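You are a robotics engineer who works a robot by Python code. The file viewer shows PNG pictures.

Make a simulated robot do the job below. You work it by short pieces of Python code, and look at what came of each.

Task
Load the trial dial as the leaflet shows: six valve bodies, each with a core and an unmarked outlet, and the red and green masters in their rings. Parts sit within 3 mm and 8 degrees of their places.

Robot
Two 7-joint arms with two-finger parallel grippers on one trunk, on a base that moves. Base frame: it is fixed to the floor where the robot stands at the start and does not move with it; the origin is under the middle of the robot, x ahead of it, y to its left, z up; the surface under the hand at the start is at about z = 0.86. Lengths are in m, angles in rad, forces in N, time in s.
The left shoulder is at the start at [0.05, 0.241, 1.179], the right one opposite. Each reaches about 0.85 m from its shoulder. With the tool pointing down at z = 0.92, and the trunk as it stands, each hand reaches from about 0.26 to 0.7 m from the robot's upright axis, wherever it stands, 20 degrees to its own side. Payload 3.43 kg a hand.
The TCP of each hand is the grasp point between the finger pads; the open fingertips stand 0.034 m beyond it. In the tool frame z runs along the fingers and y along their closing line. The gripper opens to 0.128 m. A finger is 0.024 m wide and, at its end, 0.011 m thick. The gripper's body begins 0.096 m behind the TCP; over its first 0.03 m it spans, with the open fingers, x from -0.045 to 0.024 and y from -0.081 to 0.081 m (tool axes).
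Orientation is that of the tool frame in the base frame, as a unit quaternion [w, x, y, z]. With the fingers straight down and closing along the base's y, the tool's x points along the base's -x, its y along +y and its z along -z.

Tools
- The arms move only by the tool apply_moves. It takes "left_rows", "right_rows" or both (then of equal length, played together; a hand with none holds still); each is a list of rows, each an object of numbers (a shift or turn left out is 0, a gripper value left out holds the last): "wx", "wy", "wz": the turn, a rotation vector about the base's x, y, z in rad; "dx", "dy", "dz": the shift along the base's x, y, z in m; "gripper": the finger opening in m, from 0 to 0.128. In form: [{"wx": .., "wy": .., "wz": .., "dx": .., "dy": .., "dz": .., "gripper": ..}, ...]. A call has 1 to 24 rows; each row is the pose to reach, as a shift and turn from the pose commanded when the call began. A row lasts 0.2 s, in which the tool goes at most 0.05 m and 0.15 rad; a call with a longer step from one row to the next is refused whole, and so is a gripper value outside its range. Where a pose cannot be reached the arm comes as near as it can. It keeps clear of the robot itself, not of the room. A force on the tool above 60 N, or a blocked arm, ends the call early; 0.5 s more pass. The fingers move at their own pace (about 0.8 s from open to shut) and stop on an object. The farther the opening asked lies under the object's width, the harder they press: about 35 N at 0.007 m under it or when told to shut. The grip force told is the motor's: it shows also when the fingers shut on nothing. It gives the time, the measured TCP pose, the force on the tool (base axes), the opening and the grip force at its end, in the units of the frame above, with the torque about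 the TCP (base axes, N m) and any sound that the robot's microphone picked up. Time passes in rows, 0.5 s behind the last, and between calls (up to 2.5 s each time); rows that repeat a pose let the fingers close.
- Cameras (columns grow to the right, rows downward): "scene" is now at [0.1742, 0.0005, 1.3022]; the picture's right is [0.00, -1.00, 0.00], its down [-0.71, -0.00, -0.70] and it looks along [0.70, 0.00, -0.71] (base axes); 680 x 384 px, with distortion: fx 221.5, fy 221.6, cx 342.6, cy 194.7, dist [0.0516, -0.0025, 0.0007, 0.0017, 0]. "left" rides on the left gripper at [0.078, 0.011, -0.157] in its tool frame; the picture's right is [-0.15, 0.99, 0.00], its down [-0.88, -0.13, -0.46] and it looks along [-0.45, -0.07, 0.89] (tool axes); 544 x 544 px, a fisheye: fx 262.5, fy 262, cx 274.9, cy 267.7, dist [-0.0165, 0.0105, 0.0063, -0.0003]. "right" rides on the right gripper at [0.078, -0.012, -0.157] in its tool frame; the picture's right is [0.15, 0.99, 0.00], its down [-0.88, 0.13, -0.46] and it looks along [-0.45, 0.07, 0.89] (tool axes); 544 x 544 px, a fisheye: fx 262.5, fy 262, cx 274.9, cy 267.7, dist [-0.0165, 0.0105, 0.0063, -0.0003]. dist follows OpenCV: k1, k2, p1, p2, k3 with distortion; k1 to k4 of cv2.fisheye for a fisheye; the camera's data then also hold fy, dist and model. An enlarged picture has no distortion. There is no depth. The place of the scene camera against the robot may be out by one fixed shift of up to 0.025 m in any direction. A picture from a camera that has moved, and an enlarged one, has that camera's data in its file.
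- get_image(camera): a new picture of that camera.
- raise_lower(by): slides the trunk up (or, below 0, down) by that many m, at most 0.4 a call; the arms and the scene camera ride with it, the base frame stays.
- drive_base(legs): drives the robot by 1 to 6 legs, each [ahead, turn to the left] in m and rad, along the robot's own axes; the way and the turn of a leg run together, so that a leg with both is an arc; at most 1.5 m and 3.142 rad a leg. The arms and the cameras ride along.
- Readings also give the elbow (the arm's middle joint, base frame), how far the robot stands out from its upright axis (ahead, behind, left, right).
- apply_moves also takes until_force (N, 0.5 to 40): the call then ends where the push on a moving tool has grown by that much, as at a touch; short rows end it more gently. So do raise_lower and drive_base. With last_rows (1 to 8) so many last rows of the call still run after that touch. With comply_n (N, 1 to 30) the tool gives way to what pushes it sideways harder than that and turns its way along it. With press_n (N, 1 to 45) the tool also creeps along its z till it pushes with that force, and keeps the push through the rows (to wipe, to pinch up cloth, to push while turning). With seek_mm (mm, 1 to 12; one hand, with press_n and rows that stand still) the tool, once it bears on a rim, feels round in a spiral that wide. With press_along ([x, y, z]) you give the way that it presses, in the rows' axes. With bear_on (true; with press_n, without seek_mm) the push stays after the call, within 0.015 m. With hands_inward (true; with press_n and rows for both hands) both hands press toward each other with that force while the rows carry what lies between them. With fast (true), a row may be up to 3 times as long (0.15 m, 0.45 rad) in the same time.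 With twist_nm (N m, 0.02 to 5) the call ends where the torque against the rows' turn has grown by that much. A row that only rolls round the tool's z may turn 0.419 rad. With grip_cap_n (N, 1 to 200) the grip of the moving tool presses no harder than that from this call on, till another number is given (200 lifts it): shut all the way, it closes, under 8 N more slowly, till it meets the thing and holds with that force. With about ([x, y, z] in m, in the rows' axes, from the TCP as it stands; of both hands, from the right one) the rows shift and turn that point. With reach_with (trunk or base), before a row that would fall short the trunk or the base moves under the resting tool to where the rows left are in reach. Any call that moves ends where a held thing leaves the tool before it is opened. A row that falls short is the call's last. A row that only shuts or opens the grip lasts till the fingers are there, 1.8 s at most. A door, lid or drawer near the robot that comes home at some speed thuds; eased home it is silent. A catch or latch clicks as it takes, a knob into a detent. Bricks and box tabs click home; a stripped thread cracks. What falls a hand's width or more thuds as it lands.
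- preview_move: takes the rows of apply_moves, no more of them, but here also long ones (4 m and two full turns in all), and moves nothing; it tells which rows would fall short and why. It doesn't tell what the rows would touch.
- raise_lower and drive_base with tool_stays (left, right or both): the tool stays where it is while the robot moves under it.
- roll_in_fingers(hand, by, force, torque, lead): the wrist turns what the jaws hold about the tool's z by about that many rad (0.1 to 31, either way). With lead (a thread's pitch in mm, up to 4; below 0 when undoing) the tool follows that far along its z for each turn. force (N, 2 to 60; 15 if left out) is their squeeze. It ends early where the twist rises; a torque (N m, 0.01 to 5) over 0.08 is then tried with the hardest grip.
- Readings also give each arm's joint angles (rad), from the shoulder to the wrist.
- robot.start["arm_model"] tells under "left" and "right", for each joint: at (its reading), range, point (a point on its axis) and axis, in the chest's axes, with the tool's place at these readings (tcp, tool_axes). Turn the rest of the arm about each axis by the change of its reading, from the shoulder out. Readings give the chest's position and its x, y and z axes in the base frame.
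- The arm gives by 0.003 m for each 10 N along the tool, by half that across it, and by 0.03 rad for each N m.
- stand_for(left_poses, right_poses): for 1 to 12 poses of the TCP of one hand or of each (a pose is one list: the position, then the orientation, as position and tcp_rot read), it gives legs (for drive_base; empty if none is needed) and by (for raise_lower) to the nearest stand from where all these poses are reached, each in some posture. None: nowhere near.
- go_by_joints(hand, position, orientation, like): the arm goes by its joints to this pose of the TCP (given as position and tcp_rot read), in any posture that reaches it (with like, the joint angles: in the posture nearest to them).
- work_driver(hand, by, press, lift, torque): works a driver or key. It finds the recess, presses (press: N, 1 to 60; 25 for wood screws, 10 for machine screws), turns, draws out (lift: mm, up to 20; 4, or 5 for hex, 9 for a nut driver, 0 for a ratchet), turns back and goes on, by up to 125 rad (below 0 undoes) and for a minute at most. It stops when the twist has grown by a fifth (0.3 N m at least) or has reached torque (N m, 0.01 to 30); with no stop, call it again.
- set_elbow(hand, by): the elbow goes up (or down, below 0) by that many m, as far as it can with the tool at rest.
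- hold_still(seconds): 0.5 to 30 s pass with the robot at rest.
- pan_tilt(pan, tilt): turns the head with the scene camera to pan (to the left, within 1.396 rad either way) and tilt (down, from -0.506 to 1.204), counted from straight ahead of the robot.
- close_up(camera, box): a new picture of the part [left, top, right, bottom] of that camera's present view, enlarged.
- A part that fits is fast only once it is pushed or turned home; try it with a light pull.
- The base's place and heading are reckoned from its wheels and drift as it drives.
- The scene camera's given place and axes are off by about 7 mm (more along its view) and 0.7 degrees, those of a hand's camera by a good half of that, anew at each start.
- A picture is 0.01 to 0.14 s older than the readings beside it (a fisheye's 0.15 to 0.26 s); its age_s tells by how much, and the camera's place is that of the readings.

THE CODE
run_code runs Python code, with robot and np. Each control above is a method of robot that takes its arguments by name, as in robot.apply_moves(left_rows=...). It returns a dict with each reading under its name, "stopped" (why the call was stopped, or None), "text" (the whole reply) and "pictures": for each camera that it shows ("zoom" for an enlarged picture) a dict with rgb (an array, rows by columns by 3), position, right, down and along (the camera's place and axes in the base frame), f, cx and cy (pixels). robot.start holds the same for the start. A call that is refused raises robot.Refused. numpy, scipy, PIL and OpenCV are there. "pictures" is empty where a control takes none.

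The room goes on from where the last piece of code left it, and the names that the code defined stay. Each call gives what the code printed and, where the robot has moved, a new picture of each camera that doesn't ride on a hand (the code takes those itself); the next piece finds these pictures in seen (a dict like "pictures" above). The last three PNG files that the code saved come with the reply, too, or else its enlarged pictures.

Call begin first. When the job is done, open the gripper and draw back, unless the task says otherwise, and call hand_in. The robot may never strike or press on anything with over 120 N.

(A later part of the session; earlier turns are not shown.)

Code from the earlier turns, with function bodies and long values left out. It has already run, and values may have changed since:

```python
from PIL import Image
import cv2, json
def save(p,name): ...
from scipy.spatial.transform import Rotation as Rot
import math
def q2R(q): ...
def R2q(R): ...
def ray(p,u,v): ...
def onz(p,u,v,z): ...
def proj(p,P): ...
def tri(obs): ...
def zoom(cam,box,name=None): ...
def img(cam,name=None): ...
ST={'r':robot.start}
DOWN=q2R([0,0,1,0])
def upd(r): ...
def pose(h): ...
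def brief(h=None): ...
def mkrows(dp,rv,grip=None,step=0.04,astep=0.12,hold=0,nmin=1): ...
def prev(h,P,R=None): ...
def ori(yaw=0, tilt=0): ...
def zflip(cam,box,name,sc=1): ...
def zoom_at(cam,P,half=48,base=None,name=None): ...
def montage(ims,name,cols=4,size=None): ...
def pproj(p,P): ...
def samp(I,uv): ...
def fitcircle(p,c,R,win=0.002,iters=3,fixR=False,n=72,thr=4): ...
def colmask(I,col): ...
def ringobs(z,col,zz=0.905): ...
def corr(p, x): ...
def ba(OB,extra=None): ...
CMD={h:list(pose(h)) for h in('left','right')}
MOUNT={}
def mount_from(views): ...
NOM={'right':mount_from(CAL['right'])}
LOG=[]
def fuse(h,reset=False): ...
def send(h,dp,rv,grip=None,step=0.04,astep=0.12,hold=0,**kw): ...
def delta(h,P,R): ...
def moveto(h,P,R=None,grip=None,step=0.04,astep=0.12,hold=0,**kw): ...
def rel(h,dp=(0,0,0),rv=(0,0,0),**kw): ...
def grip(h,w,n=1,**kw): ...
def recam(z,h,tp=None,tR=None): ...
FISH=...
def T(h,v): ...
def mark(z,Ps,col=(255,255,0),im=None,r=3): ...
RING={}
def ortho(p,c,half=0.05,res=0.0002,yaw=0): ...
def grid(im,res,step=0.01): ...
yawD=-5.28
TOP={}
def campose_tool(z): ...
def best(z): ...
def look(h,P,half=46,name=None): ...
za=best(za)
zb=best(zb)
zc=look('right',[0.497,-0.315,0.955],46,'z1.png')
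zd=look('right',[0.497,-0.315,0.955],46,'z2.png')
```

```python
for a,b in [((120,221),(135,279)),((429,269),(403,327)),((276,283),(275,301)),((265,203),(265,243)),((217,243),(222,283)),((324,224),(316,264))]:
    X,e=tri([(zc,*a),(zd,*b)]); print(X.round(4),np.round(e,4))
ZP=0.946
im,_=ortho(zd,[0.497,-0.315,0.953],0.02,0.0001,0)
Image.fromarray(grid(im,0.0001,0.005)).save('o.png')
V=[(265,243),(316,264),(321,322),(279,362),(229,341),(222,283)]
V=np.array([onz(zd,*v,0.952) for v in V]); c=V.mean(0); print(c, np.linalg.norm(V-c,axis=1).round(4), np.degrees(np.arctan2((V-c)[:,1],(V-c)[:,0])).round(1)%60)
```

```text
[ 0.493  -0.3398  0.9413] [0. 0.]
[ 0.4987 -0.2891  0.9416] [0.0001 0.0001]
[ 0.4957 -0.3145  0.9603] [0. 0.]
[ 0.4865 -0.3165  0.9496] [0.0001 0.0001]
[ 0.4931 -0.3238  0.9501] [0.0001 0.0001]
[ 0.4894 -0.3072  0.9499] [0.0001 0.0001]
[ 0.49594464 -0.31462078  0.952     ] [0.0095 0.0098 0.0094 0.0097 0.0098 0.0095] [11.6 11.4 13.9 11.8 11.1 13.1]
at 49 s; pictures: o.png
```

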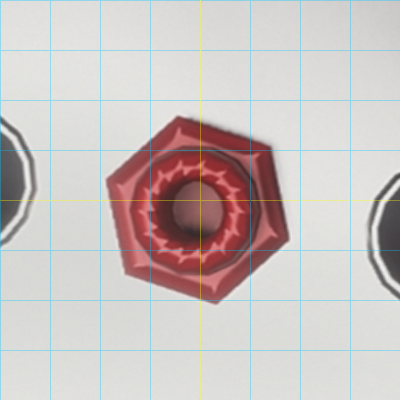

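```python
Pr=np.array([0.4958,-0.3146,0.0])
moveto('right',[Pr[0],Pr[1],1.008],ori(12,0),grip=0.03,hold=1); brief('right')
z=look('right',[Pr[0],Pr[1],0.955],46)
im=mark(z,[[Pr[0],Pr[1],0.9625]]); im=mark(z,[[z['tp'][0],z['tp'][1],0.9625]],(0,255,255),im)
r=rel('right',[0,0,-0.022],step=0.005,until_force=4); brief('right')
r=rel('right',[0,0,-0.016],step=0.001,until_force=2.5); brief('right')
z2=look('right',[Pr[0],Pr[1],0.955],46)
montage([im,z2],'m.png',2)
```

```text
right [ 0.496  -0.3164  1.0098] rv [ 0.   0.  12.3] F [1.1, -0.7, -0.6] T [-0.03, 0.02, -0.01] gap 0.0298 gf 0.0 j [ 1.66  1.28 -1.43  2.16 -1.42  1.75 -2.46] stop None
right [ 0.4961 -0.3146  0.9868] rv [ 0.1  0.1 12.3] F [0.2, 0.4, 0.2] T [0.0, -0.03, -0.01] gap 0.0298 gf 0.1 j [ 1.61  1.29 -1.45  2.17 -1.47  1.7  -2.47] stop None
STOP stopped in row 14 (right hand): the force on the tool changed by as much as was asked; the commanded pose now lies on the row's line, as far along as the tool got
right [ 0.4973 -0.315   0.9759] rv [ 0.1  0.1 12.3] F [0.5, -0.3, -0.4] T [-0.02, -0.02, 0.05] gap 0.0298 gf 0.1 j [ 1.58  1.29 -1.46  2.18 -1.5   1.67 -2.47] stop stopped in row 14 (right hand): the force on the tool changed by as much as was asked; the commanded pose now lies on the row's line, as far along as the tool got
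at 54 s; pictures: scene, m.png
```

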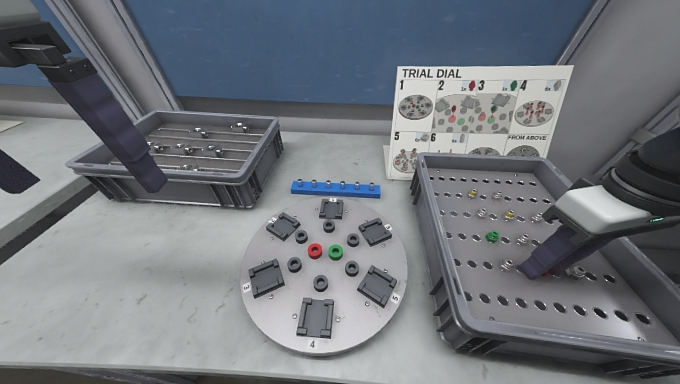

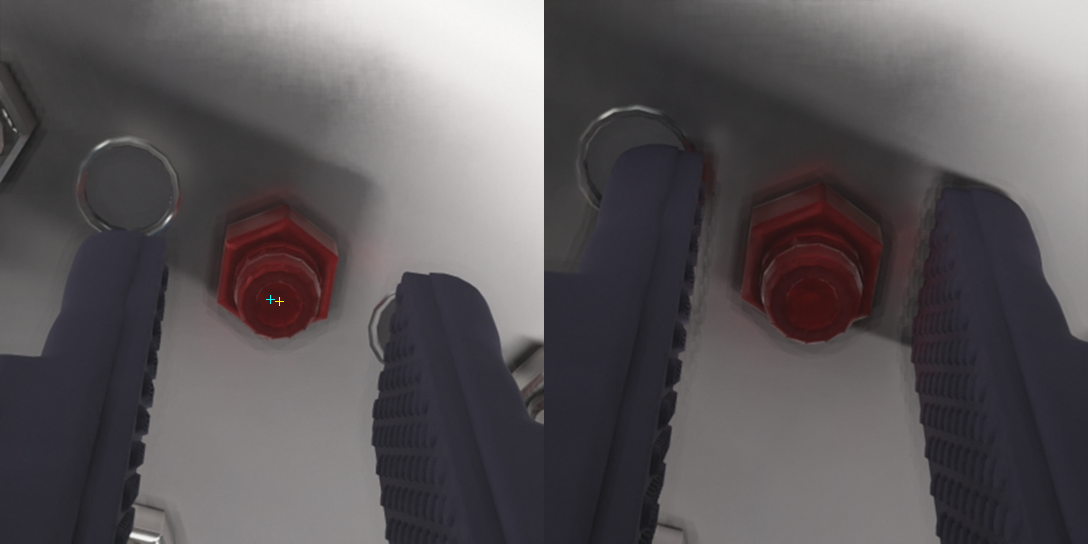

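```python
ZP=0.942
rel('right',[0,0,0.0015],hold=1); brief('right')
r=grip('right',0.0,grip_cap_n=20); r=grip('right',0.0,2); brief('right')
z1=look('right',T('right',[0,0,0.022]),46)
rel('right',[0,0,0.02],step=0.004,until_force=8); brief('right')
z2=look('right',T('right',[0,0,0.022]),46)
moveto('right',[CMD['right'][0][0],CMD['right'][0][1],1.06],hold=1); brief('right')
z3=look('right',T('right',[0,0,0.022]),46)
sc=img('scene'); u,v=proj(sc,T('right',[0,0,0.03]))[0]; z4=zoom('scene',[u-50,v-30,u+50,v+30])
montage([z1,z2,z3,z4],'m.png',2)
```

```text
right [ 0.4959 -0.3158  0.9767] rv [ 0.1  0.1 12.3] F [0.4, 0.4, -0.3] T [0.02, -0.05, -0.05] gap 0.0298 gf 0.1 j [ 1.59  1.29 -1.46  2.18 -1.49  1.67 -2.47] stop None
right [ 0.4959 -0.3158  0.9767] rv [ 0.1  0.1 12.3] F [-0.3, 0.6, -0.3] T [0.0, -0.02, 0.01] gap 0.0158 gf 20.5 j [ 1.59  1.29 -1.46  2.18 -1.49  1.67 -2.47] stop None
right [ 0.4965 -0.3152  0.9959] rv [ 0.1  0.1 12.3] F [-1.4, -0.2, -1.2] T [-0.01, 0.01, 0.0] gap 0.0158 gf 21.0 j [ 1.62  1.28 -1.42  2.17 -1.45  1.72 -2.46] stop None
right [ 0.496  -0.3151  1.0618] rv [ 0.1  0.1 12.3] F [0.7, 0.8, 0.0] T [0.0, -0.03, -0.02] gap 0.0158 gf 20.6 j [ 1.73  1.23 -1.32  2.1  -1.31  1.88 -2.44] stop None
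at 60 s; pictures: scene, m.png
```

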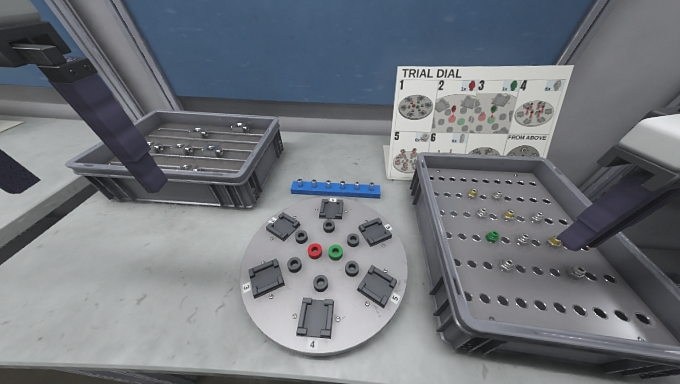

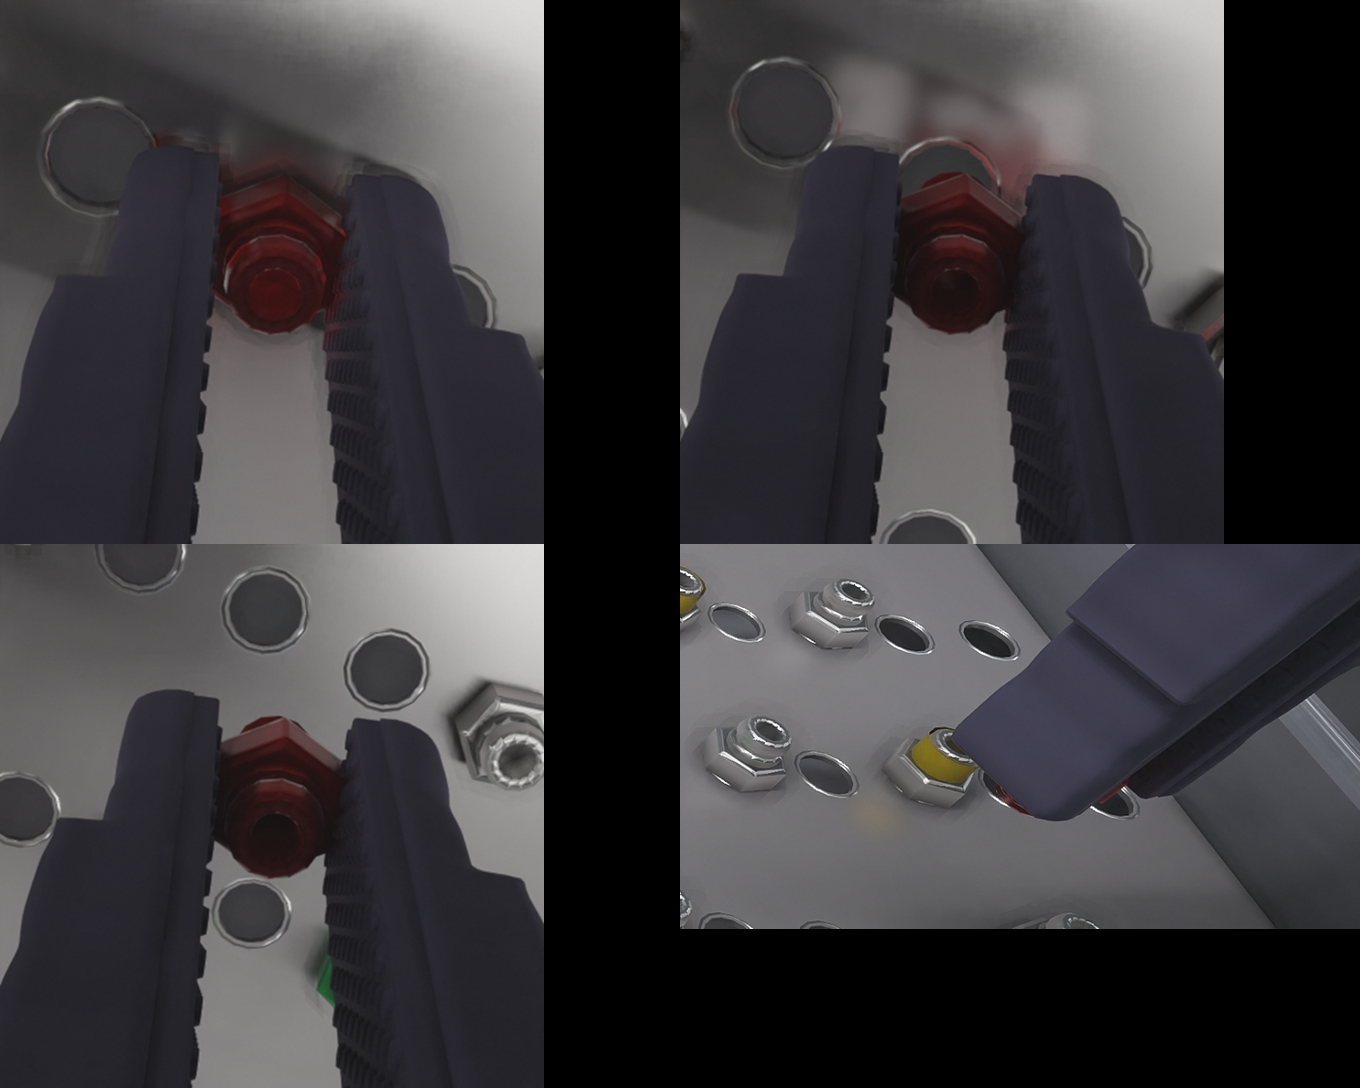

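```python
def intool(z,u,v,zt):
    o,d=ray(z,u,v); o=z['tR'].inv().apply(o-z['tp']); d=z['tR'].inv().apply(d)
    return o+d*(zt-o[2])/d[2]
print('top',intool(z1,274,286,0.016).round(4),'hex vertex bottom',intool(z3,287,171,0.035).round(4),'stub edge',[intool(z3,275,171,zz).round(4) for zz in(0.044,0.046,0.048)])
RR={k:0.0129 for k in range(1,7)}; RR['g']=RR['r']=0.0144
def fingermask(z,margin=0.002):
    g=z['gap']; M=np.zeros(z['rgb'].shape[:2],np.uint8)
    for sy in(-1,1):
        for (za_,zb_,th,wx) in [(0.035,0.012,0.0115,0.0135),(0.016,-0.09,0.02,0.016)]:
            pts=[[sx*(wx+margin)-0.001,sy*y,zz] for sx in(-1,1) for y in(g/2-margin,g/2+th+margin) for zz in(za_,zb_)]
            uv=pproj(z,z['tp']+z['tR'].apply(pts)); cv2.fillConvexPoly(M,cv2.convexHull(np.round(uv).astype(np.int32)),1)
    return M
def partmask(z,M,wx=0.012,wy=0.012,z0=0.014,z1=0.036):
    pts=[[sx*wx,sy*wy,zz] for sx in(-1,1) for sy in(-1,1) for zz in(z0,z1)]
    uv=pproj(z,z['tp']+z['tR'].apply(pts)); cv2.fillConvexPoly(M,cv2.convexHull(np.round(uv).astype(np.int32)),1); return M
def fitshift(z,pts,nrm,M=None,rng=0.004,draw=True):
    # pts: model edge points, nrm: their in-plane normals. finds the xy shift that puts them on picture edges
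    I=cv2.GaussianBlur(z['rgb'].astype(np.float32),(0,0),1.0); H,W=I.shape[:2]
    uv=pproj(z,pts); ok=(uv[:,0]>6)&(uv[:,0]<W-7)&(uv[:,1]>6)&(uv[:,1]<H-7)
    if M is not None: ok[ok]&=M[uv[ok,1].round().astype(int),uv[ok,0].round().astype(int)]==0
    P=pts[ok];N=nrm[ok]
    t=np.arange(-rng*1.5,rng*1.5+1e-9,0.00005)
    S=samp(I,pproj(z,P[:,None,:]+N[:,None,:]*t[None,:,None]))
    G=np.linalg.norm(np.gradient(S,axis=1),axis=2)/0.05  # per mm
    G=G/(G+25)
    g=np.arange(-rng,rng+1e-9,0.0001); X,Y=np.meshgrid(g,g,indexing='ij')
    k=np.clip(np.round((X[...,None]*N[:,0]+Y[...,None]*N[:,1]-t[0])/0.00005).astype(int),0,len(t)-1)
    sc=G[np.arange(len(P))[None,None,:],k].mean(-1)
    i,j=np.unravel_index(sc.argmax(),sc.shape); d=np.array([g[i],g[j],0])
    im=z['rgb'].copy()
    for u,v in pproj(z,P+d): cv2.circle(im,(int(round(u)),int(round(v))),1,(0,255,255),-1)
    return d,float(sc.max()),len(P),im
def ringmodel(keys=None,n=60):
    a=np.linspace(0,2*np.pi,n,endpoint=False); D=np.stack([np.cos(a),np.sin(a),0*a],1)
    ks=keys or list(RING)
    return np.concatenate([RING[k]+RR[k]*D for k in ks]),np.concatenate([D for k in ks])
def ringlook(h,key,half=75):
    z=look(h,RING[key],half); M=partmask(z,fingermask(z))
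    d,sc,n,im=fitshift(z,*ringmodel(),M)
    return z,d,sc,n,im
held=intool(z1,274,286,0.016); held[2]=0.035
R=ori(yawD,0)
moveto('right',[0.53,-0.10,1.06],R)
tgt=RING['r']-R.apply(held)
moveto('right',tgt+[0,0,0.05],R); moveto('right',tgt+[0,0,0.018],R,hold=1); brief('right')
z,d,sc_,n,im=ringlook('right','r')
err=RING['r']+d-(z['tp']+z['tR'].apply(held)); print(d,sc_,n,'err',(err*1000).round(2))
sc=img('scene'); u,v=proj(sc,RING['r']+[0,0,0.01])[0]; z4=zoom('scene',[u-50,v-30,u+50,v+30])
montage([im,z4],'m.png',2)
```

```text
top [0.0014 0.0001 0.016 ] hex vertex bottom [0.0098 0.0008 0.035 ] stub edge [array([ 0.0064, -0.0003,  0.044 ]), array([ 0.0057, -0.0001,  0.046 ]), array([ 0.005, -0.   ,  0.048])]
right [0.5599 0.0676 0.9607] rv [ 0.2  0.  -5.4] F [-0.7, 0.3, 0.6] T [0.01, -0.02, 0.0] gap 0.0158 gf 21.0 j [ 1.63  0.02 -1.58  1.45 -1.51  1.57 -1.61] stop None
[-0.0012 -0.0012  0.    ] 0.7372716665267944 152 err [ -0.96  -4.08 -16.87]
at 63 s; pictures: scene, m.png
```

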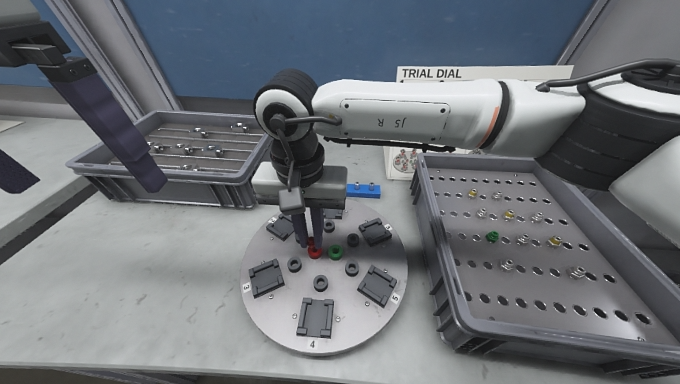

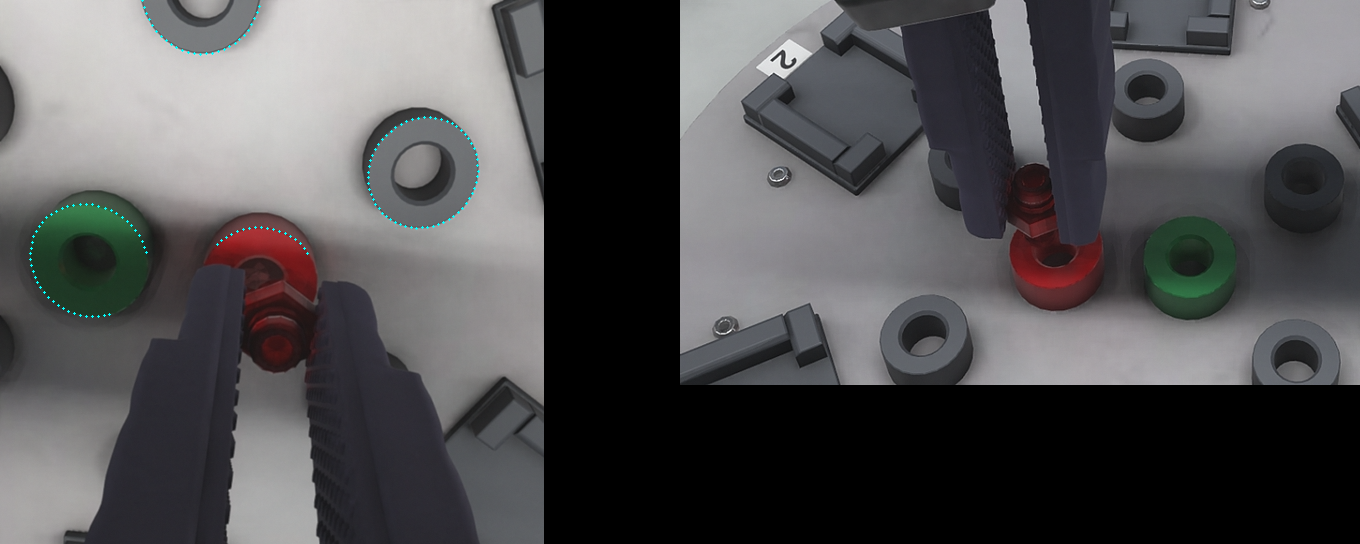

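```python
held=np.array([0.0008,0.0001,0.0352])
def servo(h,key,held,hz,tol=0.0004,nmax=5,lookf=ringlook,tgtf=None):
    for i in range(nmax):
        z,d,sc_,n,im=lookf(h,key)
        Tg=(RING[key] if tgtf is None else tgtf(key))
        err=Tg+d+[0,0,hz]-(z['tp']+z['tR'].apply(held))
        print('  servo',(d*1000).round(1),round(sc_,2),n,'err',(err*1000).round(2))
        if sc_<0.45: print('poor fit'); return None,im
        if np.linalg.norm(err[:2])<tol and abs(err[2])<0.002: return err,im
        if abs(err[2])<0.002: err[2]=0
        rel(h,err,hold=1)
    return None,im
e,im=servo('right','r',held,0.016); brief('right')
sc=img('scene'); u,v=proj(sc,RING['r']+[0,0,0.01])[0]; z4=zoom('scene',[u-50,v-30,u+50,v+30])
montage([im,z4],'m.png',2)
```

```text
servo [-1.2 -1.2  0. ] 0.73 152 err [-1.51 -4.03 -0.67]
  servo [-1.1 -1.4  0. ] 0.7 152 err [-0.27  0.36 -2.23]
  servo [-0.8 -0.4  0. ] 0.73 148 err [0.38 1.48 1.44]
  servo [-0.4 -0.2  0. ] 0.71 157 err [0.75 1.47 1.46]
  servo [-0.4  0.1  0. ] 0.71 167 err [-0.24  0.67  1.17]
right [0.5597 0.065  0.9601] rv [ 0.1  0.  -5.4] F [0.6, 0.3, 0.1] T [-0.02, 0.0, 0.02] gap 0.0158 gf 20.9 j [ 1.63  0.03 -1.58  1.47 -1.51  1.57 -1.61] stop None
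at 66 s; pictures: scene, m.png
```

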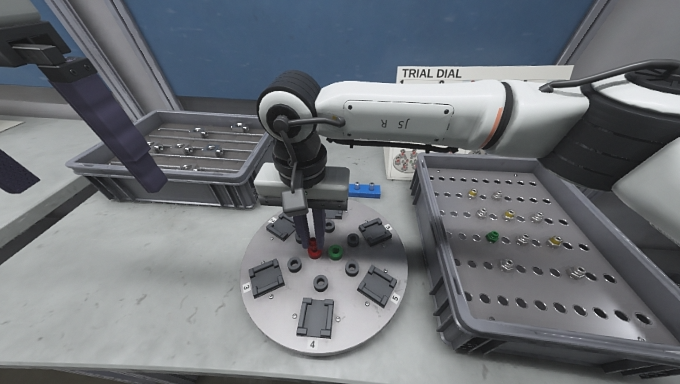

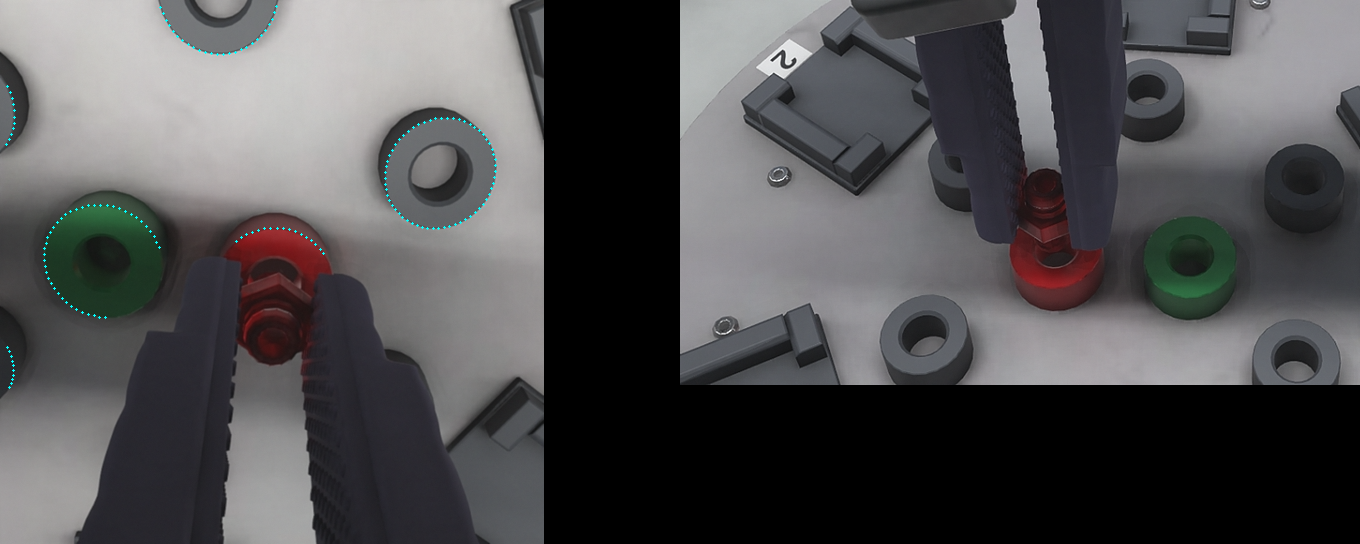

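```python
def errnow(h,key,held,lookf=ringlook,tgtf=None):
    z,d,sc_,n,im=lookf(h,key)
    Tg=(RING[key] if tgtf is None else tgtf(key))
    err=Tg+d-(z['tp']+z['tR'].apply(held)); print('  err',(err*1000).round(2),'d',(d*1000).round(1),round(sc_,2),n); return err,im
e,im0=errnow('right','r',held)
r=rel('right',[0,0,-0.009],step=0.001,until_force=3); brief('right')
e,im1=errnow('right','r',held)
ims=[im0,im1]
if not r['stopped']:
    r=rel('right',[0,0,-0.012],step=0.001,until_force=3); brief('right')
    e,im2=errnow('right','r',held); ims.append(im2)
z4=zoom('scene',[u-50,v-30,u+50,v+30])
montage(ims+[z4],'m.png',2)
```

```text
err [ -0.05  -0.3  -15.52] d [0.1 0.2 0. ] 0.7 168
right [0.5581 0.0654 0.9499] rv [ 0.1  0.  -5.4] F [0.0, 0.1, -0.1] T [0.02, 0.03, 0.01] gap 0.0158 gf 20.7 j [ 1.61  0.03 -1.59  1.47 -1.53  1.55 -1.61] stop None
  err [-0.36  0.5  -5.97] d [-0.9  0.6  0. ] 0.68 133
STOP stopped in row 10 (right hand): the force on the tool changed by as much as was asked; the commanded pose now lies on the row's line, as far along as the tool got
right [0.5589 0.065  0.9436] rv [ 0.1  0.  -5.4] F [0.8, -1.0, 0.7] T [-0.02, -0.02, 0.03] gap 0.0158 gf 20.4 j [ 1.6   0.03 -1.6   1.47 -1.54  1.54 -1.61] stop stopped in row 10 (right hand): the force on the tool changed by as much as was asked; the commanded pose now lies on the row's line, as far along as the tool got
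  err [-0.06 -0.09  0.07] d [-0.2 -0.   0. ] 0.74 124
at 71 s; pictures: scene, m.png
```

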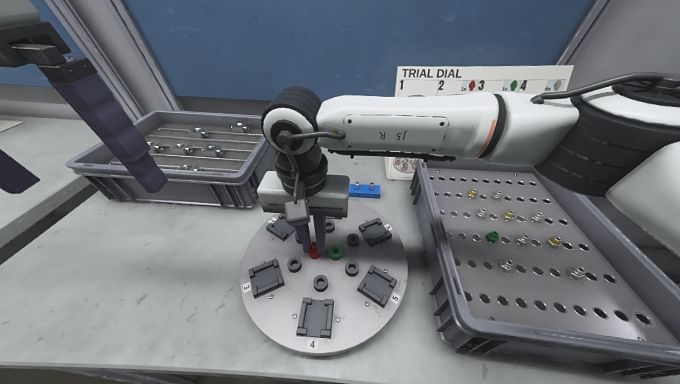

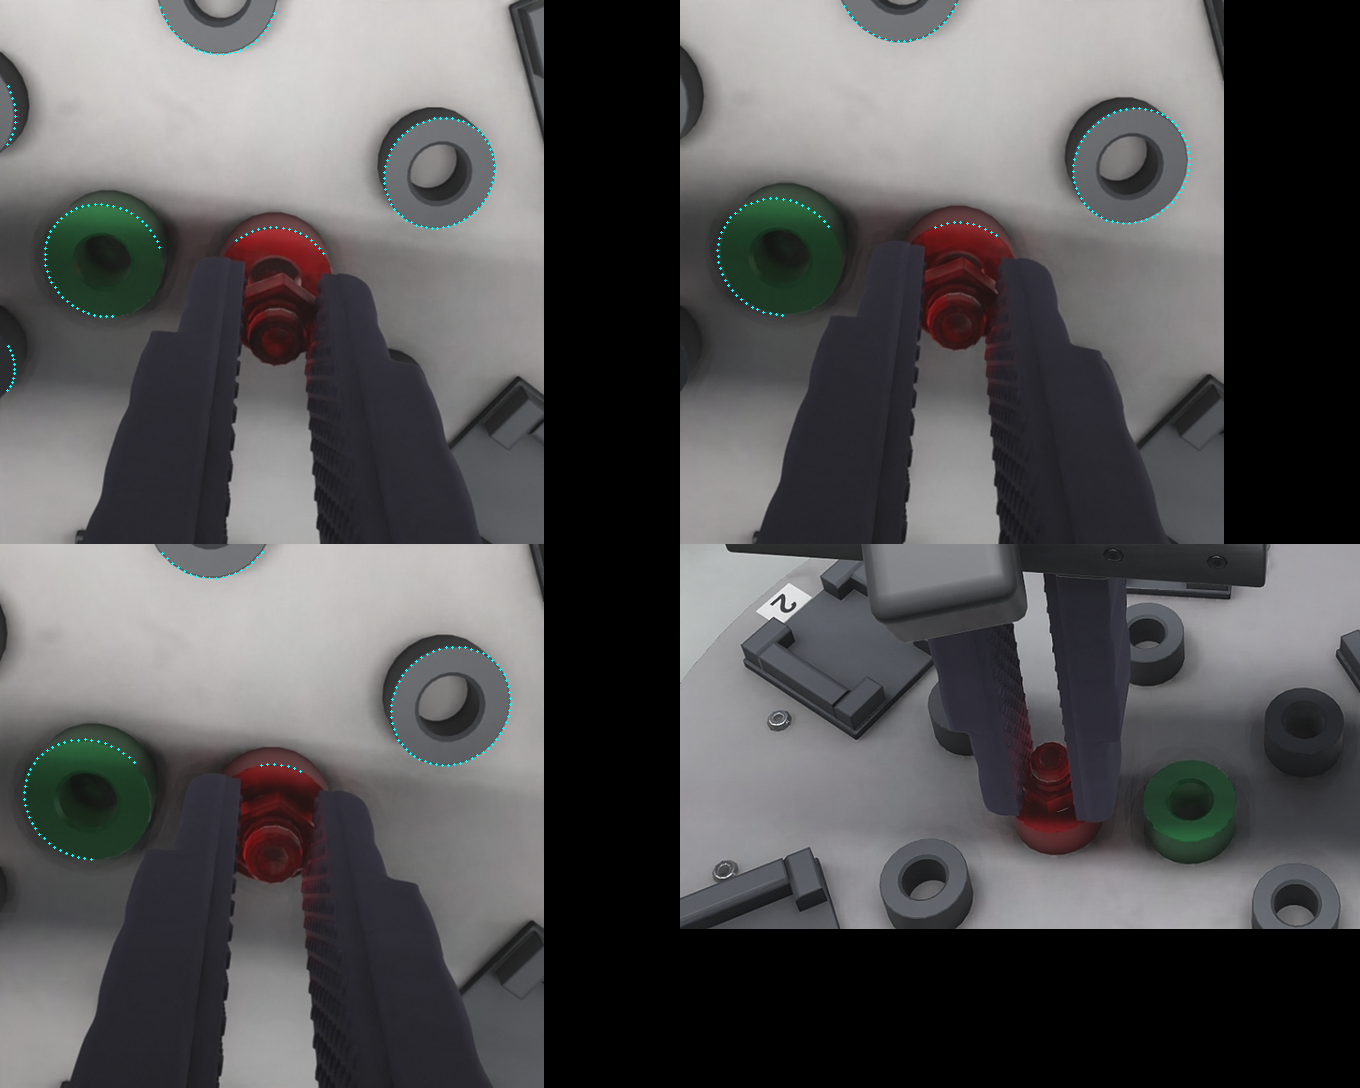

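```python
grip('right',0.027); grip('right',0.027)
rel('right',[0,0,0.035],step=0.01); brief('right')
z=look('right',RING['r'],46)
moveto('right',[0.55,0.04,1.06],ori(yawD,0),grip=0.04)
def topview(P,half=46):
    R=ori(yawD,0); t=R.apply(MOUNT['right'][0])
    moveto('right',[P[0]-t[0],P[1]-t[1],1.06],R,grip=0.04)
    moveto('right',[P[0]-t[0],P[1]-t[1],1.03],R,hold=1)
    return look('right',[P[0],P[1],ZP+0.006],half)
def hexmodel(c,ang,af=0.0168,n=9):
    P=[];N=[]
    for k in range(6):
        a=math.radians(ang+30+60*k); nn=np.array([math.cos(a),math.sin(a),0]); tt=np.array([-nn[1],nn[0],0])
        for s_ in np.linspace(-0.4,0.4,n): P.append(c+nn*af/2+tt*s_*af/math.sqrt(3)); N.append(nn)
    return np.array(P),np.array(N)
def fithex(z,c,af=0.0169,rng=0.0035):
    res=[]
    for ang in range(-30,30,3):
        d,sc_,n,im=fitshift(z,*hexmodel(c,ang,af),None,rng); res.append((sc_,ang,d))
    sc_,a0,d=max(res,key=lambda t:t[0]); res=[]
    for ang in np.arange(a0-2,a0+2.1,1):
        d2,sc_,n,im=fitshift(z,*hexmodel(c+d,ang,af),None,0.001); res.append((sc_,ang,c+d+d2,im))
    return max(res,key=lambda t:t[0])
zg=topview(TOP['g']); brief('right')
sc_,ang,cg,im=fithex(zg,np.array([TOP['g'][0],TOP['g'][1],ZP+0.006])); print(sc_,ang,cg)
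montage([z,im],'m.png',2)
```

```text
right [0.5587 0.0645 0.9783] rv [ 0.1  0.  -5.4] F [-0.2, 0.6, 0.7] T [0.0, 0.02, -0.01] gap 0.0272 gf 0.0 j [ 1.66  0.03 -1.55  1.46 -1.49  1.6  -1.61] stop None
right [ 0.6342 -0.2681  1.0282] rv [-0.2  0.  -5.4] F [0.3, 0.2, 0.0] T [-0.01, -0.01, 0.01] gap 0.0399 gf 0.0 j [ 1.67  0.84 -1.44  1.6  -1.5   1.77 -2.27] stop None
0.9241253137588501 1.0 [ 0.55788808 -0.26938553  0.948     ]
at 77 s; pictures: scene, m.png
```

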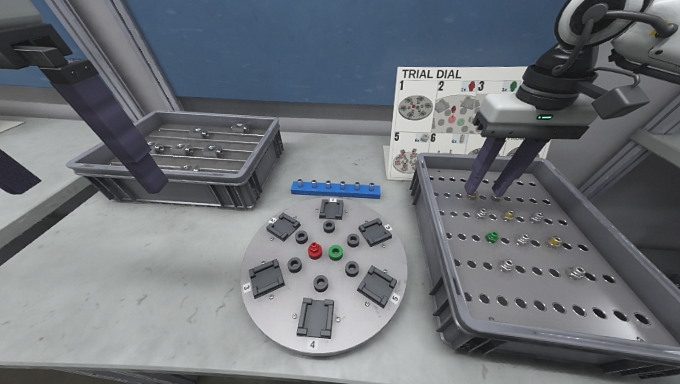

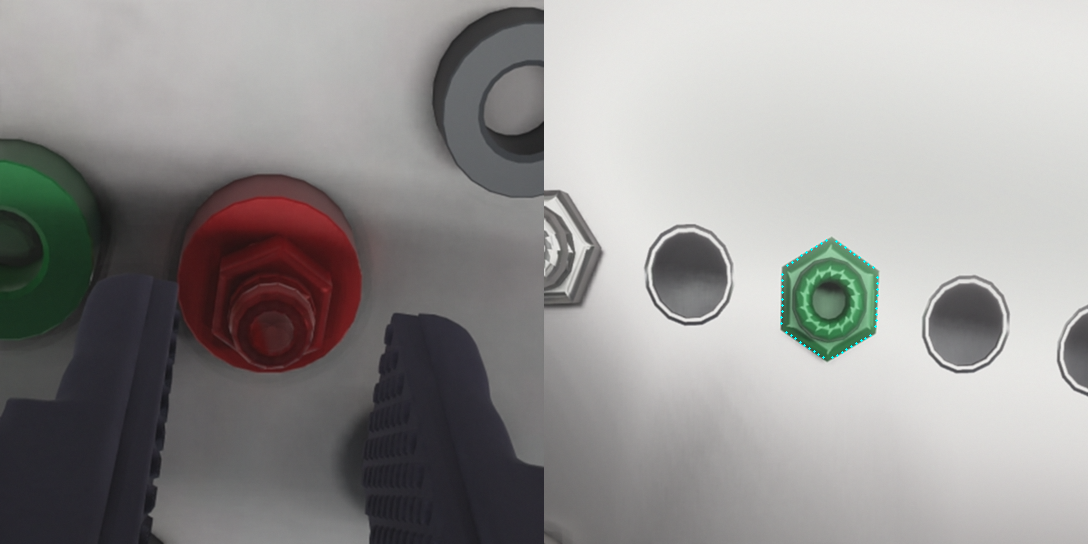

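```python
def settle(h,P,R=None,tol=0.0009,n=2):
    for i in range(n):
        e=np.array(P)-pose(h)[0]; e[2]=0
        if np.linalg.norm(e)<tol: break
        rel(h,e*0.8,hold=1)
def pickhex(c,ang):
    R=ori(ang,0); P=np.array([c[0],c[1],0])-R.apply([0.0005,0,0])
    moveto('right',[P[0],P[1],1.03],R,grip=0.03)
    moveto('right',[P[0],P[1],1.002],R,hold=1); settle('right',[P[0],P[1],1.002])
    r=rel('right',[0,0,0.982-CMD['right'][0][2]],step=0.005,until_force=4)
    if r['stopped']: brief('right'); return None
    settle('right',[P[0],P[1],0.982],n=1)
    r=rel('right',[0,0,-0.012],step=0.001,until_force=2.5); brief('right')
    z0=look('right',T('right',[0,0,0.022]),46)
    if not r['stopped'] or abs(pose('right')[0][2]-0.976)>0.003: print('odd touch'); save(z0,'z1.png'); return None
    rel('right',[0,0,0.0015],hold=1)
    grip('right',0.0,grip_cap_n=20); grip('right',0.0,2); brief('right')
    r=rel('right',[0,0,0.02],step=0.004,until_force=8)
    if r['stopped']: brief('right'); return None
    moveto('right',[CMD['right'][0][0],CMD['right'][0][1],1.06],hold=1); brief('right')
    z1=look('right',T('right',[0,0,0.022]),46)
    return z0,z1
def heldmodel(z):
    P=[];N=[]
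    a=np.linspace(0,2*np.pi,24,endpoint=False)
    for t in a: P.append([0.003*math.cos(t),0.003*math.sin(t),0.0166]);N.append([math.cos(t),math.sin(t),0])
    for t in np.linspace(np.pi-1.0,np.pi+1.0,20): P.append([0.0058*math.cos(t),0.0058*math.sin(t),0.0182]);N.append([math.cos(t),math.sin(t),0])
    for zz in(0.0285,0.0348):
        for sg in(-1,1):
            nn=np.array([math.cos(math.pi/6),sg*math.sin(math.pi/6),0]);tt=np.array([-nn[1],nn[0],0])
            for s_ in np.linspace(-0.0035,0.0035,8): P.append(nn*0.0085+tt*s_+[0,0,zz]);N.append(nn)
    return z['tp']+z['tR'].apply(P),z['tR'].apply(N)
def heldfit(z):
    d,sc_,n,im=fitshift(z,*heldmodel(z),None,0.003)
    return z['tR'].inv().apply(d),sc_,im
zred=z3
a_,b_,imr=heldfit(zred); print('red',a_.round(4),b_)
o=pickhex(cg,ang)
if o:
    a_,b_,im=heldfit(o[1]); print(a_.round(4),b_); montage([o[0],o[1],imr,im],'m.png',2)
```

```text
red [-0.0003  0.0004  0.    ] 0.6400337815284729
STOP stopped in row 9 (right hand): the force on the tool changed by as much as was asked; the commanded pose now lies on the row's line, as far along as the tool got
right [ 0.5585 -0.2692  0.9763] rv [-0.1 -0.2  1.1] F [-0.9, -0.2, 0.8] T [0.04, 0.05, -0.01] gap 0.0302 gf 0.0 j [ 1.62  1.03 -1.5   1.96 -1.51  1.67 -2.22] stop stopped in row 9 (right hand): the force on the tool changed by as much as was asked; the commanded pose now lies on the row's line, as far along as the tool got
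right [ 0.5589 -0.2683  0.9767] rv [ 0.  -0.2  1.1] F [-0.8, -2.8, -0.3] T [-0.11, -0.01, 0.0] gap 0.0159 gf 20.7 j [ 1.62  1.03 -1.5   1.96 -1.5   1.67 -2.22] stop None
right [ 0.556  -0.27    1.0601] rv [ 0.1 -0.2  1.1] F [-1.2, 0.3, -0.3] T [-0.01, 0.03, -0.03] gap 0.0159 gf 20.7 j [ 1.75  0.99 -1.39  1.9  -1.36  1.85 -2.22] stop None
[-0.      0.0006  0.    ] 0.6324117183685303
at 89 s; pictures: scene, m.png
```

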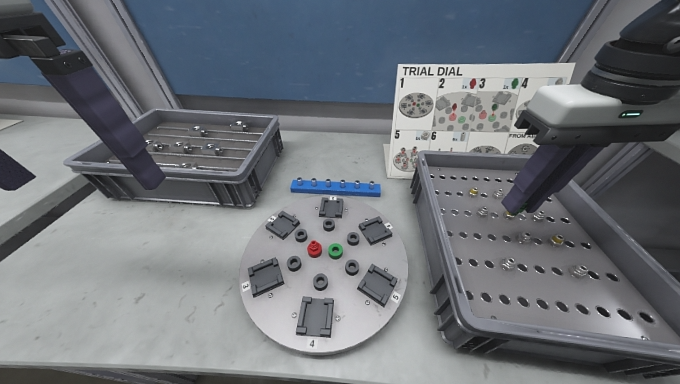

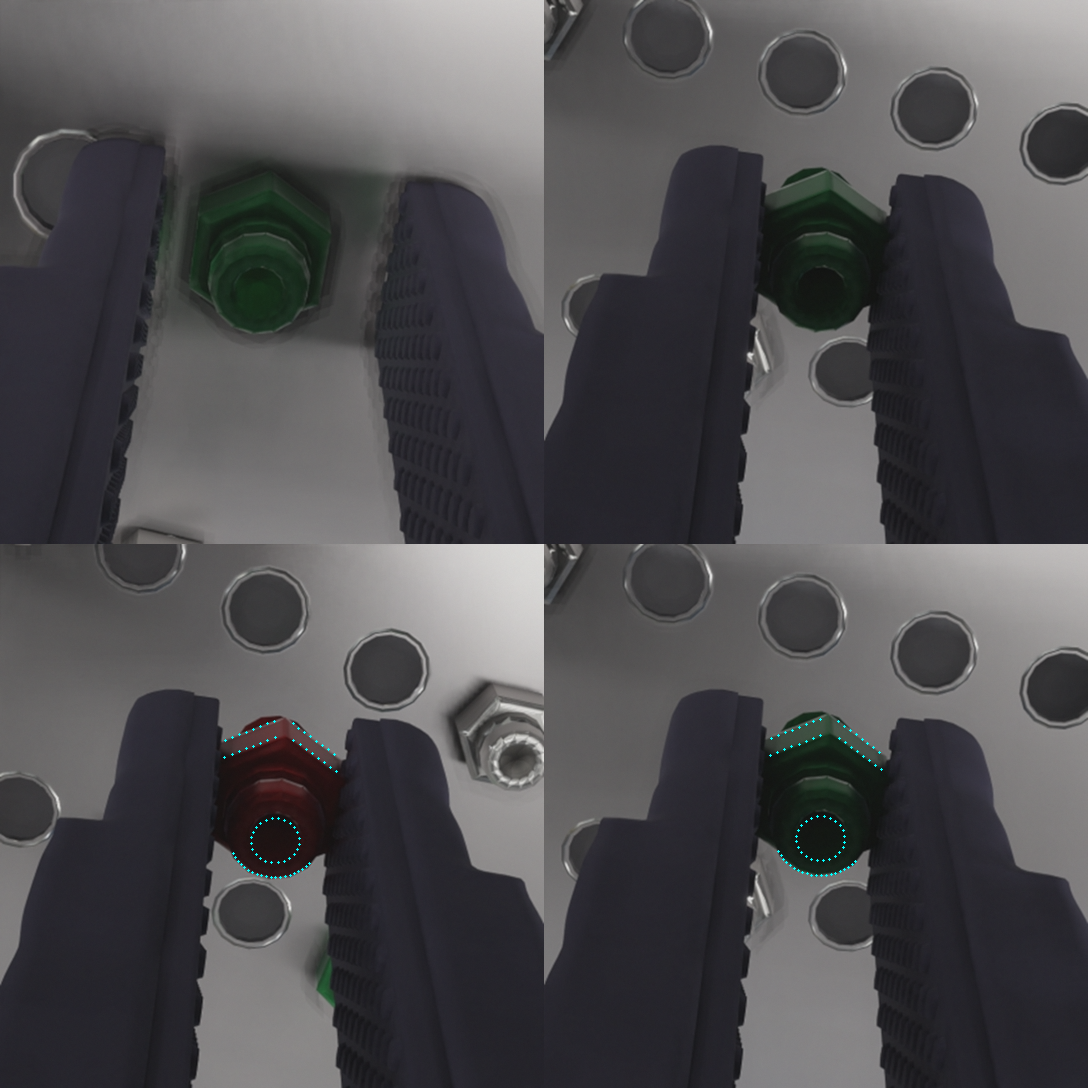

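```python
def placehex(key,hf):
    held=np.array([hf[0]+0.0006,hf[1]-0.0002,0.0352]); R=ori(yawD,0)
    tgt=RING[key]-R.apply(held)
    moveto('right',[tgt[0],min(tgt[1],-0.08),1.06],R)
    moveto('right',tgt+[0,0,0.05],R); moveto('right',tgt+[0,0,0.017],R,hold=1)
    e,im0=servo('right',key,held,0.016,tol=0.0006,nmax=6)
    if e is None:
        e,im0=errnow('right',key,held)
        if np.linalg.norm(e[:2])>0.001: montage([im0],'m.png',1); return False
    r=rel('right',[0,0,-0.009],step=0.001,until_force=3); brief('right')
    e,im1=errnow('right',key,held); ims=[im0,im1]
    if not r['stopped']:
        r=rel('right',[e[0]*0.5,e[1]*0.5,-0.012],step=0.001,until_force=3); brief('right')
        e,im2=errnow('right',key,held); ims.append(im2)
    ok=bool(r['stopped']) and abs(e[2])<0.002
    if ok:
        grip('right',0.027); grip('right',0.027)
        rel('right',[0,0,0.035],step=0.01)
        ims.append(look('right',RING[key],46))
    montage(ims,'m.png',2)
    return ok
print(placehex('g',a_))
```

```text
servo [-1.   0.1  0. ] 0.75 193 err [ 0.09 -0.54  0.17]
right [0.5553 0.0229 0.9529] rv [ 0.3  0.1 -5.2] F [-0.3, 0.1, 0.0] T [0.0, -0.02, -0.01] gap 0.0159 gf 20.7 j [ 1.62  0.17 -1.58  1.61 -1.52  1.57 -1.61] stop None
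  err [-0.64 -0.81 -9.34] d [-0.5 -0.2  0. ] 0.71 185
STOP stopped in row 12 (right hand): the force on the tool changed by as much as was asked; the commanded pose now lies on the row's line, as far along as the tool got
right [0.5561 0.0221 0.9451] rv [ 0.2  0.1 -5.3] F [0.4, 0.8, -0.2] T [0.02, 0.03, -0.01] gap 0.0159 gf 20.6 j [ 1.61  0.17 -1.59  1.61 -1.53  1.55 -1.61] stop stopped in row 12 (right hand): the force on the tool changed by as much as was asked; the commanded pose now lies on the row's line, as far along as the tool got
  err [-0.18  0.59 -0.58] d [0.4 0.4 0. ] 0.71 167
True
at 100 s; pictures: scene, m.png
```

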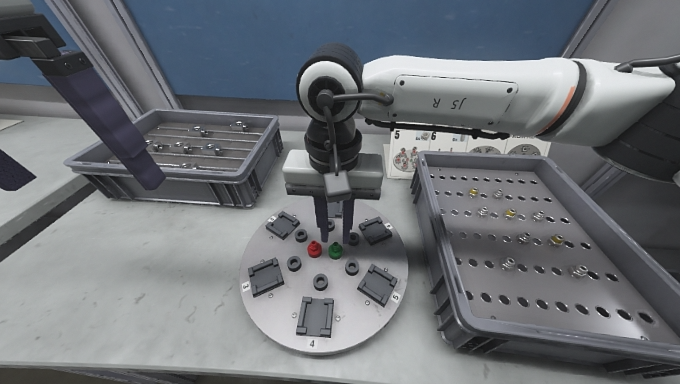

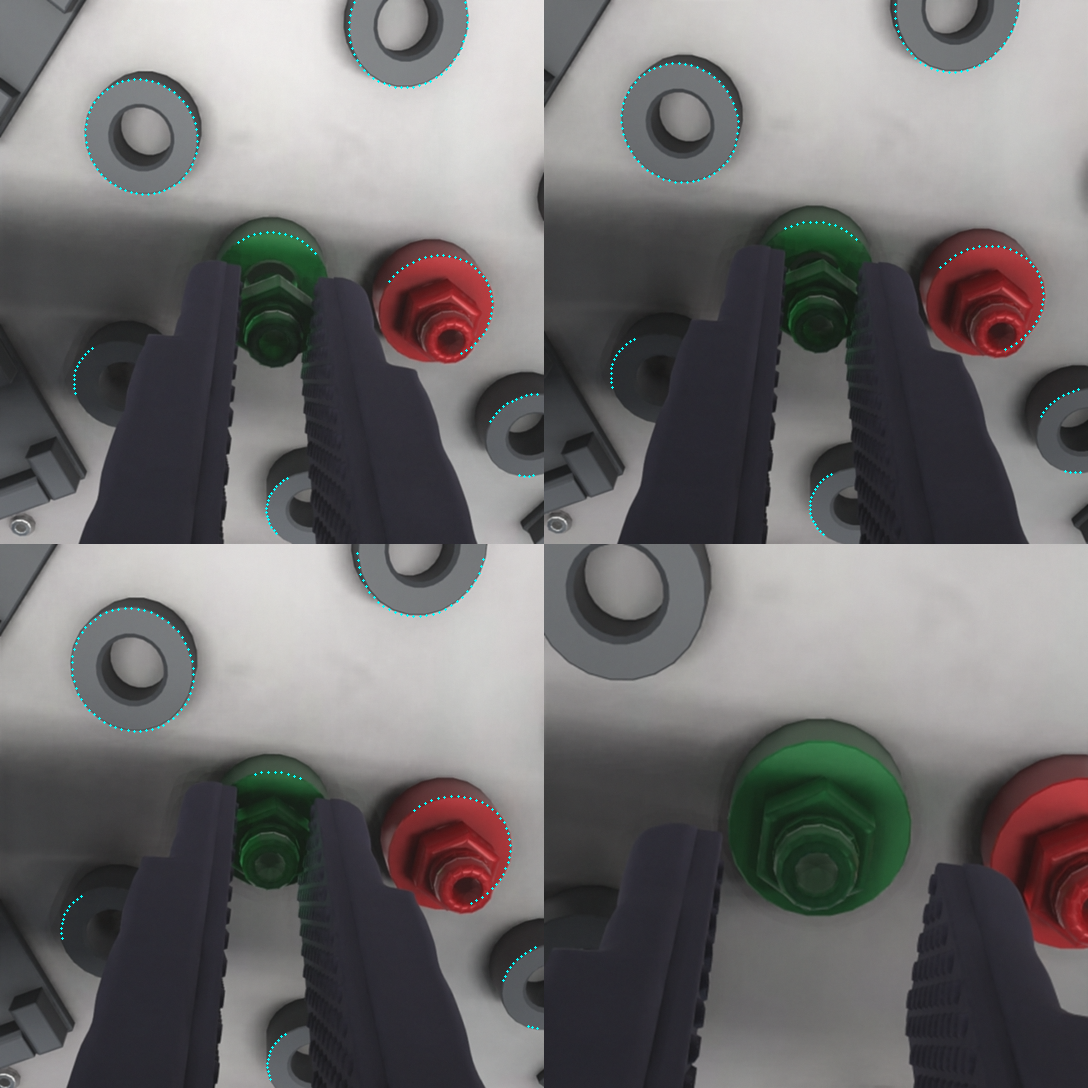

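```python
moveto('right',[0.555,0.02,1.06],ori(yawD,0),grip=0.04)
GU={'o2':(0.5015,-0.264),'o1':(0.490,-0.365),'o3':(0.552,-0.320),'o4':(0.603,-0.377),'o5':(0.614,-0.276),'o6':(0.666,-0.333)}
HX={}; ims=[]; ims2=[]
for k,g in GU.items():
    R=ori(yawD,0); t=R.apply(MOUNT['right'][0]); P=[g[0]-t[0],g[1]-t[1],1.04]
    if k=='o2': moveto('right',[P[0],P[1],1.06],R)
    if k=='o6': P[0]-=0.02; P[2]=1.05
    moveto('right',P,R,hold=1)
    z=look('right',[g[0],g[1],ZP+0.006],46)
    sc_,ang,c,im=fithex(z,np.array([g[0],g[1],ZP+0.006]),rng=0.004); print(k,round(sc_,2),ang,c.round(4)); HX[k]=(c,ang); ims.append(im[122:422,122:422])
brief('right')
montage(ims,'m.png',3)
zoom('scene',[455,175,600,290],'z1.png')
```

```text
o2 0.93 -22.0 [ 0.5017 -0.2641  0.948 ]
o1 0.93 -14.0 [ 0.4913 -0.3651  0.948 ]
o3 0.91 -25.0 [ 0.5533 -0.321   0.948 ]
o4 0.91 -28.0 [ 0.6052 -0.3779  0.948 ]
o5 0.88 24.0 [ 0.6153 -0.2763  0.948 ]
o6 0.8 25.0 [ 0.6699 -0.337   0.948 ]
right [ 0.7212 -0.3277  1.0504] rv [ 0.2  0.  -5.2] F [0.5, -0.4, -0.1] T [0.01, 0.01, -0.02] gap 0.0398 gf 0.0 j [ 1.72  0.66 -1.46  1.03 -1.57  1.81 -2.68] stop None
at 108 s; pictures: scene, m.png, z1.png
```

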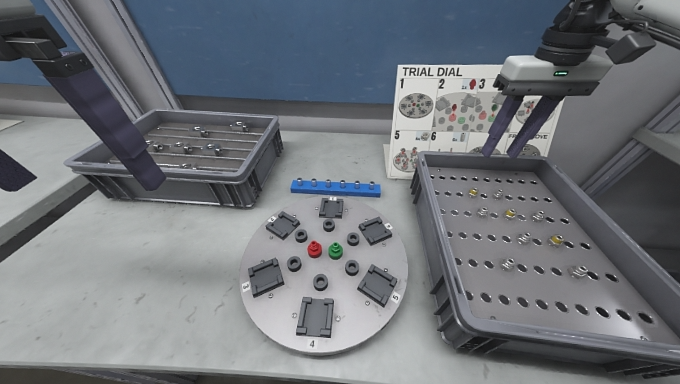

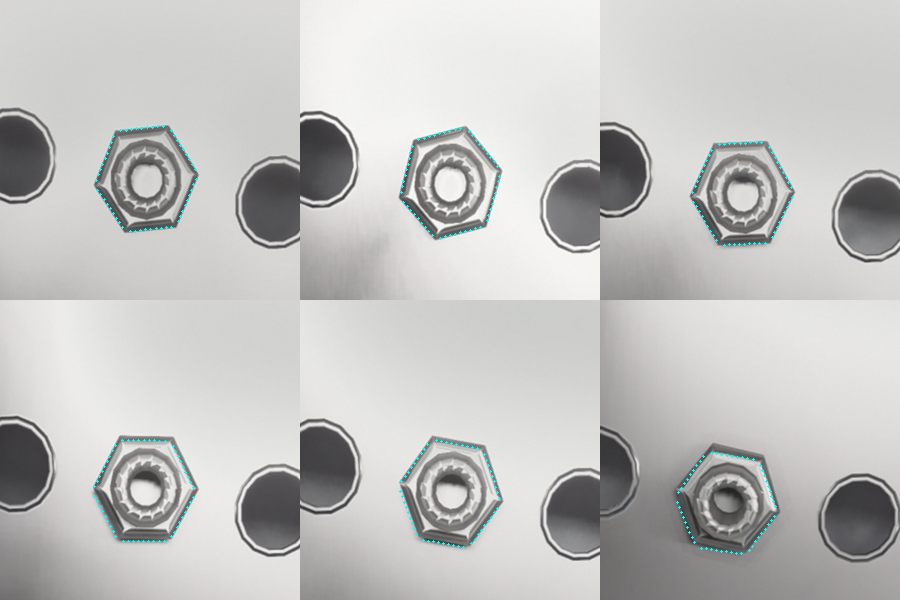

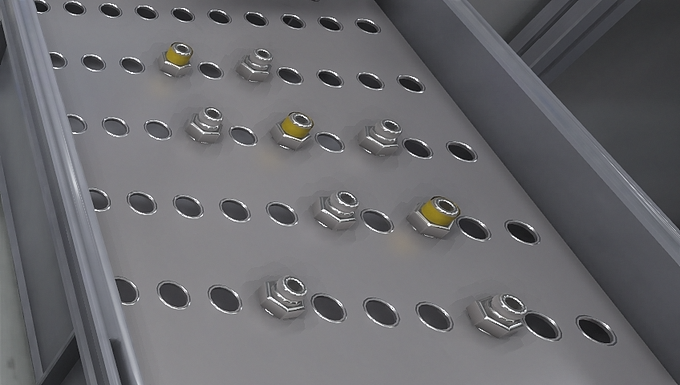

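```python
HX['o6']=(np.array([0.669,-0.3365,0.948]),-35); HX['o5']=(HX['o5'][0]-[0.0003,0,0],-36)
def pickhex(c,ang):
    R=ori(ang,0); P=np.array([c[0],c[1],0])-R.apply([0.0,0.0003,0])
    cur=CMD['right'][0]
    if cur[2]<1.04: moveto('right',[cur[0],cur[1],1.055])
    moveto('right',[P[0],P[1],1.055],R,grip=0.03)
    moveto('right',[P[0],P[1],1.002],R,hold=1); settle('right',[P[0],P[1],1.002])
    r=rel('right',[0,0,0.982-CMD['right'][0][2]],step=0.005,until_force=4)
    if r['stopped']: brief('right'); return None
    settle('right',[P[0],P[1],0.982],n=1)
    r=rel('right',[0,0,-0.012],step=0.001,until_force=2.5); brief('right')
    z0=look('right',T('right',[0,0,0.022]),46)
    if not r['stopped'] or abs(pose('right')[0][2]-0.976)>0.003: print('odd touch'); save(z0,'z1.png'); return None
    hf,sc_,im=heldfit(z0); print('  before grip',(hf*1000).round(1),round(sc_,2))
    cor=np.clip(np.array([hf[0]+0.0006,hf[1]-0.0005,0]),-0.002,0.002)*0.7
    rel('right',R.apply(cor)+[0,0,0.0015],hold=1)
    grip('right',0.0,grip_cap_n=20); grip('right',0.0,2); brief('right')
    if not 0.0148<ST['r']['right_finger_gap']<0.0168: print('odd gap'); save(look('right',T('right',[0,0,0.022]),46),'z1.png'); return None
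    r=rel('right',[0,0,0.02],step=0.004,until_force=8)
    if r['stopped']: brief('right'); return None
    moveto('right',[CMD['right'][0][0],CMD['right'][0][1],1.06],hold=1)
    z1=look('right',T('right',[0,0,0.022]),46)
    hf,sc_,im1=heldfit(z1); print('  held',(hf*1000).round(1),round(sc_,2),ST['r']['right_finger_gap'])
    montage([im,im1],'p.png',2)
    return hf,sc_
o=pickhex(*HX['o6'])
```

```text
STOP stopped in row 9 (right hand): the force on the tool changed by as much as was asked; the commanded pose now lies on the row's line, as far along as the tool got
right [ 0.6688 -0.3377  0.9765] rv [  0.1  -0.2 -35. ] F [0.1, 0.7, -0.3] T [0.0, 0.01, -0.02] gap 0.0302 gf 0.3 j [ 1.58  0.89 -1.46  1.41 -1.59  1.69 -2.  ] stop stopped in row 9 (right hand): the force on the tool changed by as much as was asked; the commanded pose now lies on the row's line, as far along as the tool got
  before grip [ 4.   0.7 -0. ] 0.62
right [ 0.6676 -0.337   0.9779] rv [  0.1  -0.1 -35.2] F [-0.8, -0.5, -0.5] T [-0.02, 0.01, 0.01] gap 0.0158 gf 20.4 j [ 1.58  0.88 -1.46  1.41 -1.58  1.69 -2.  ] stop None
  held [2.5 0.4 0. ] 0.61 0.0158
at 121 s; pictures: scene, p.png
```

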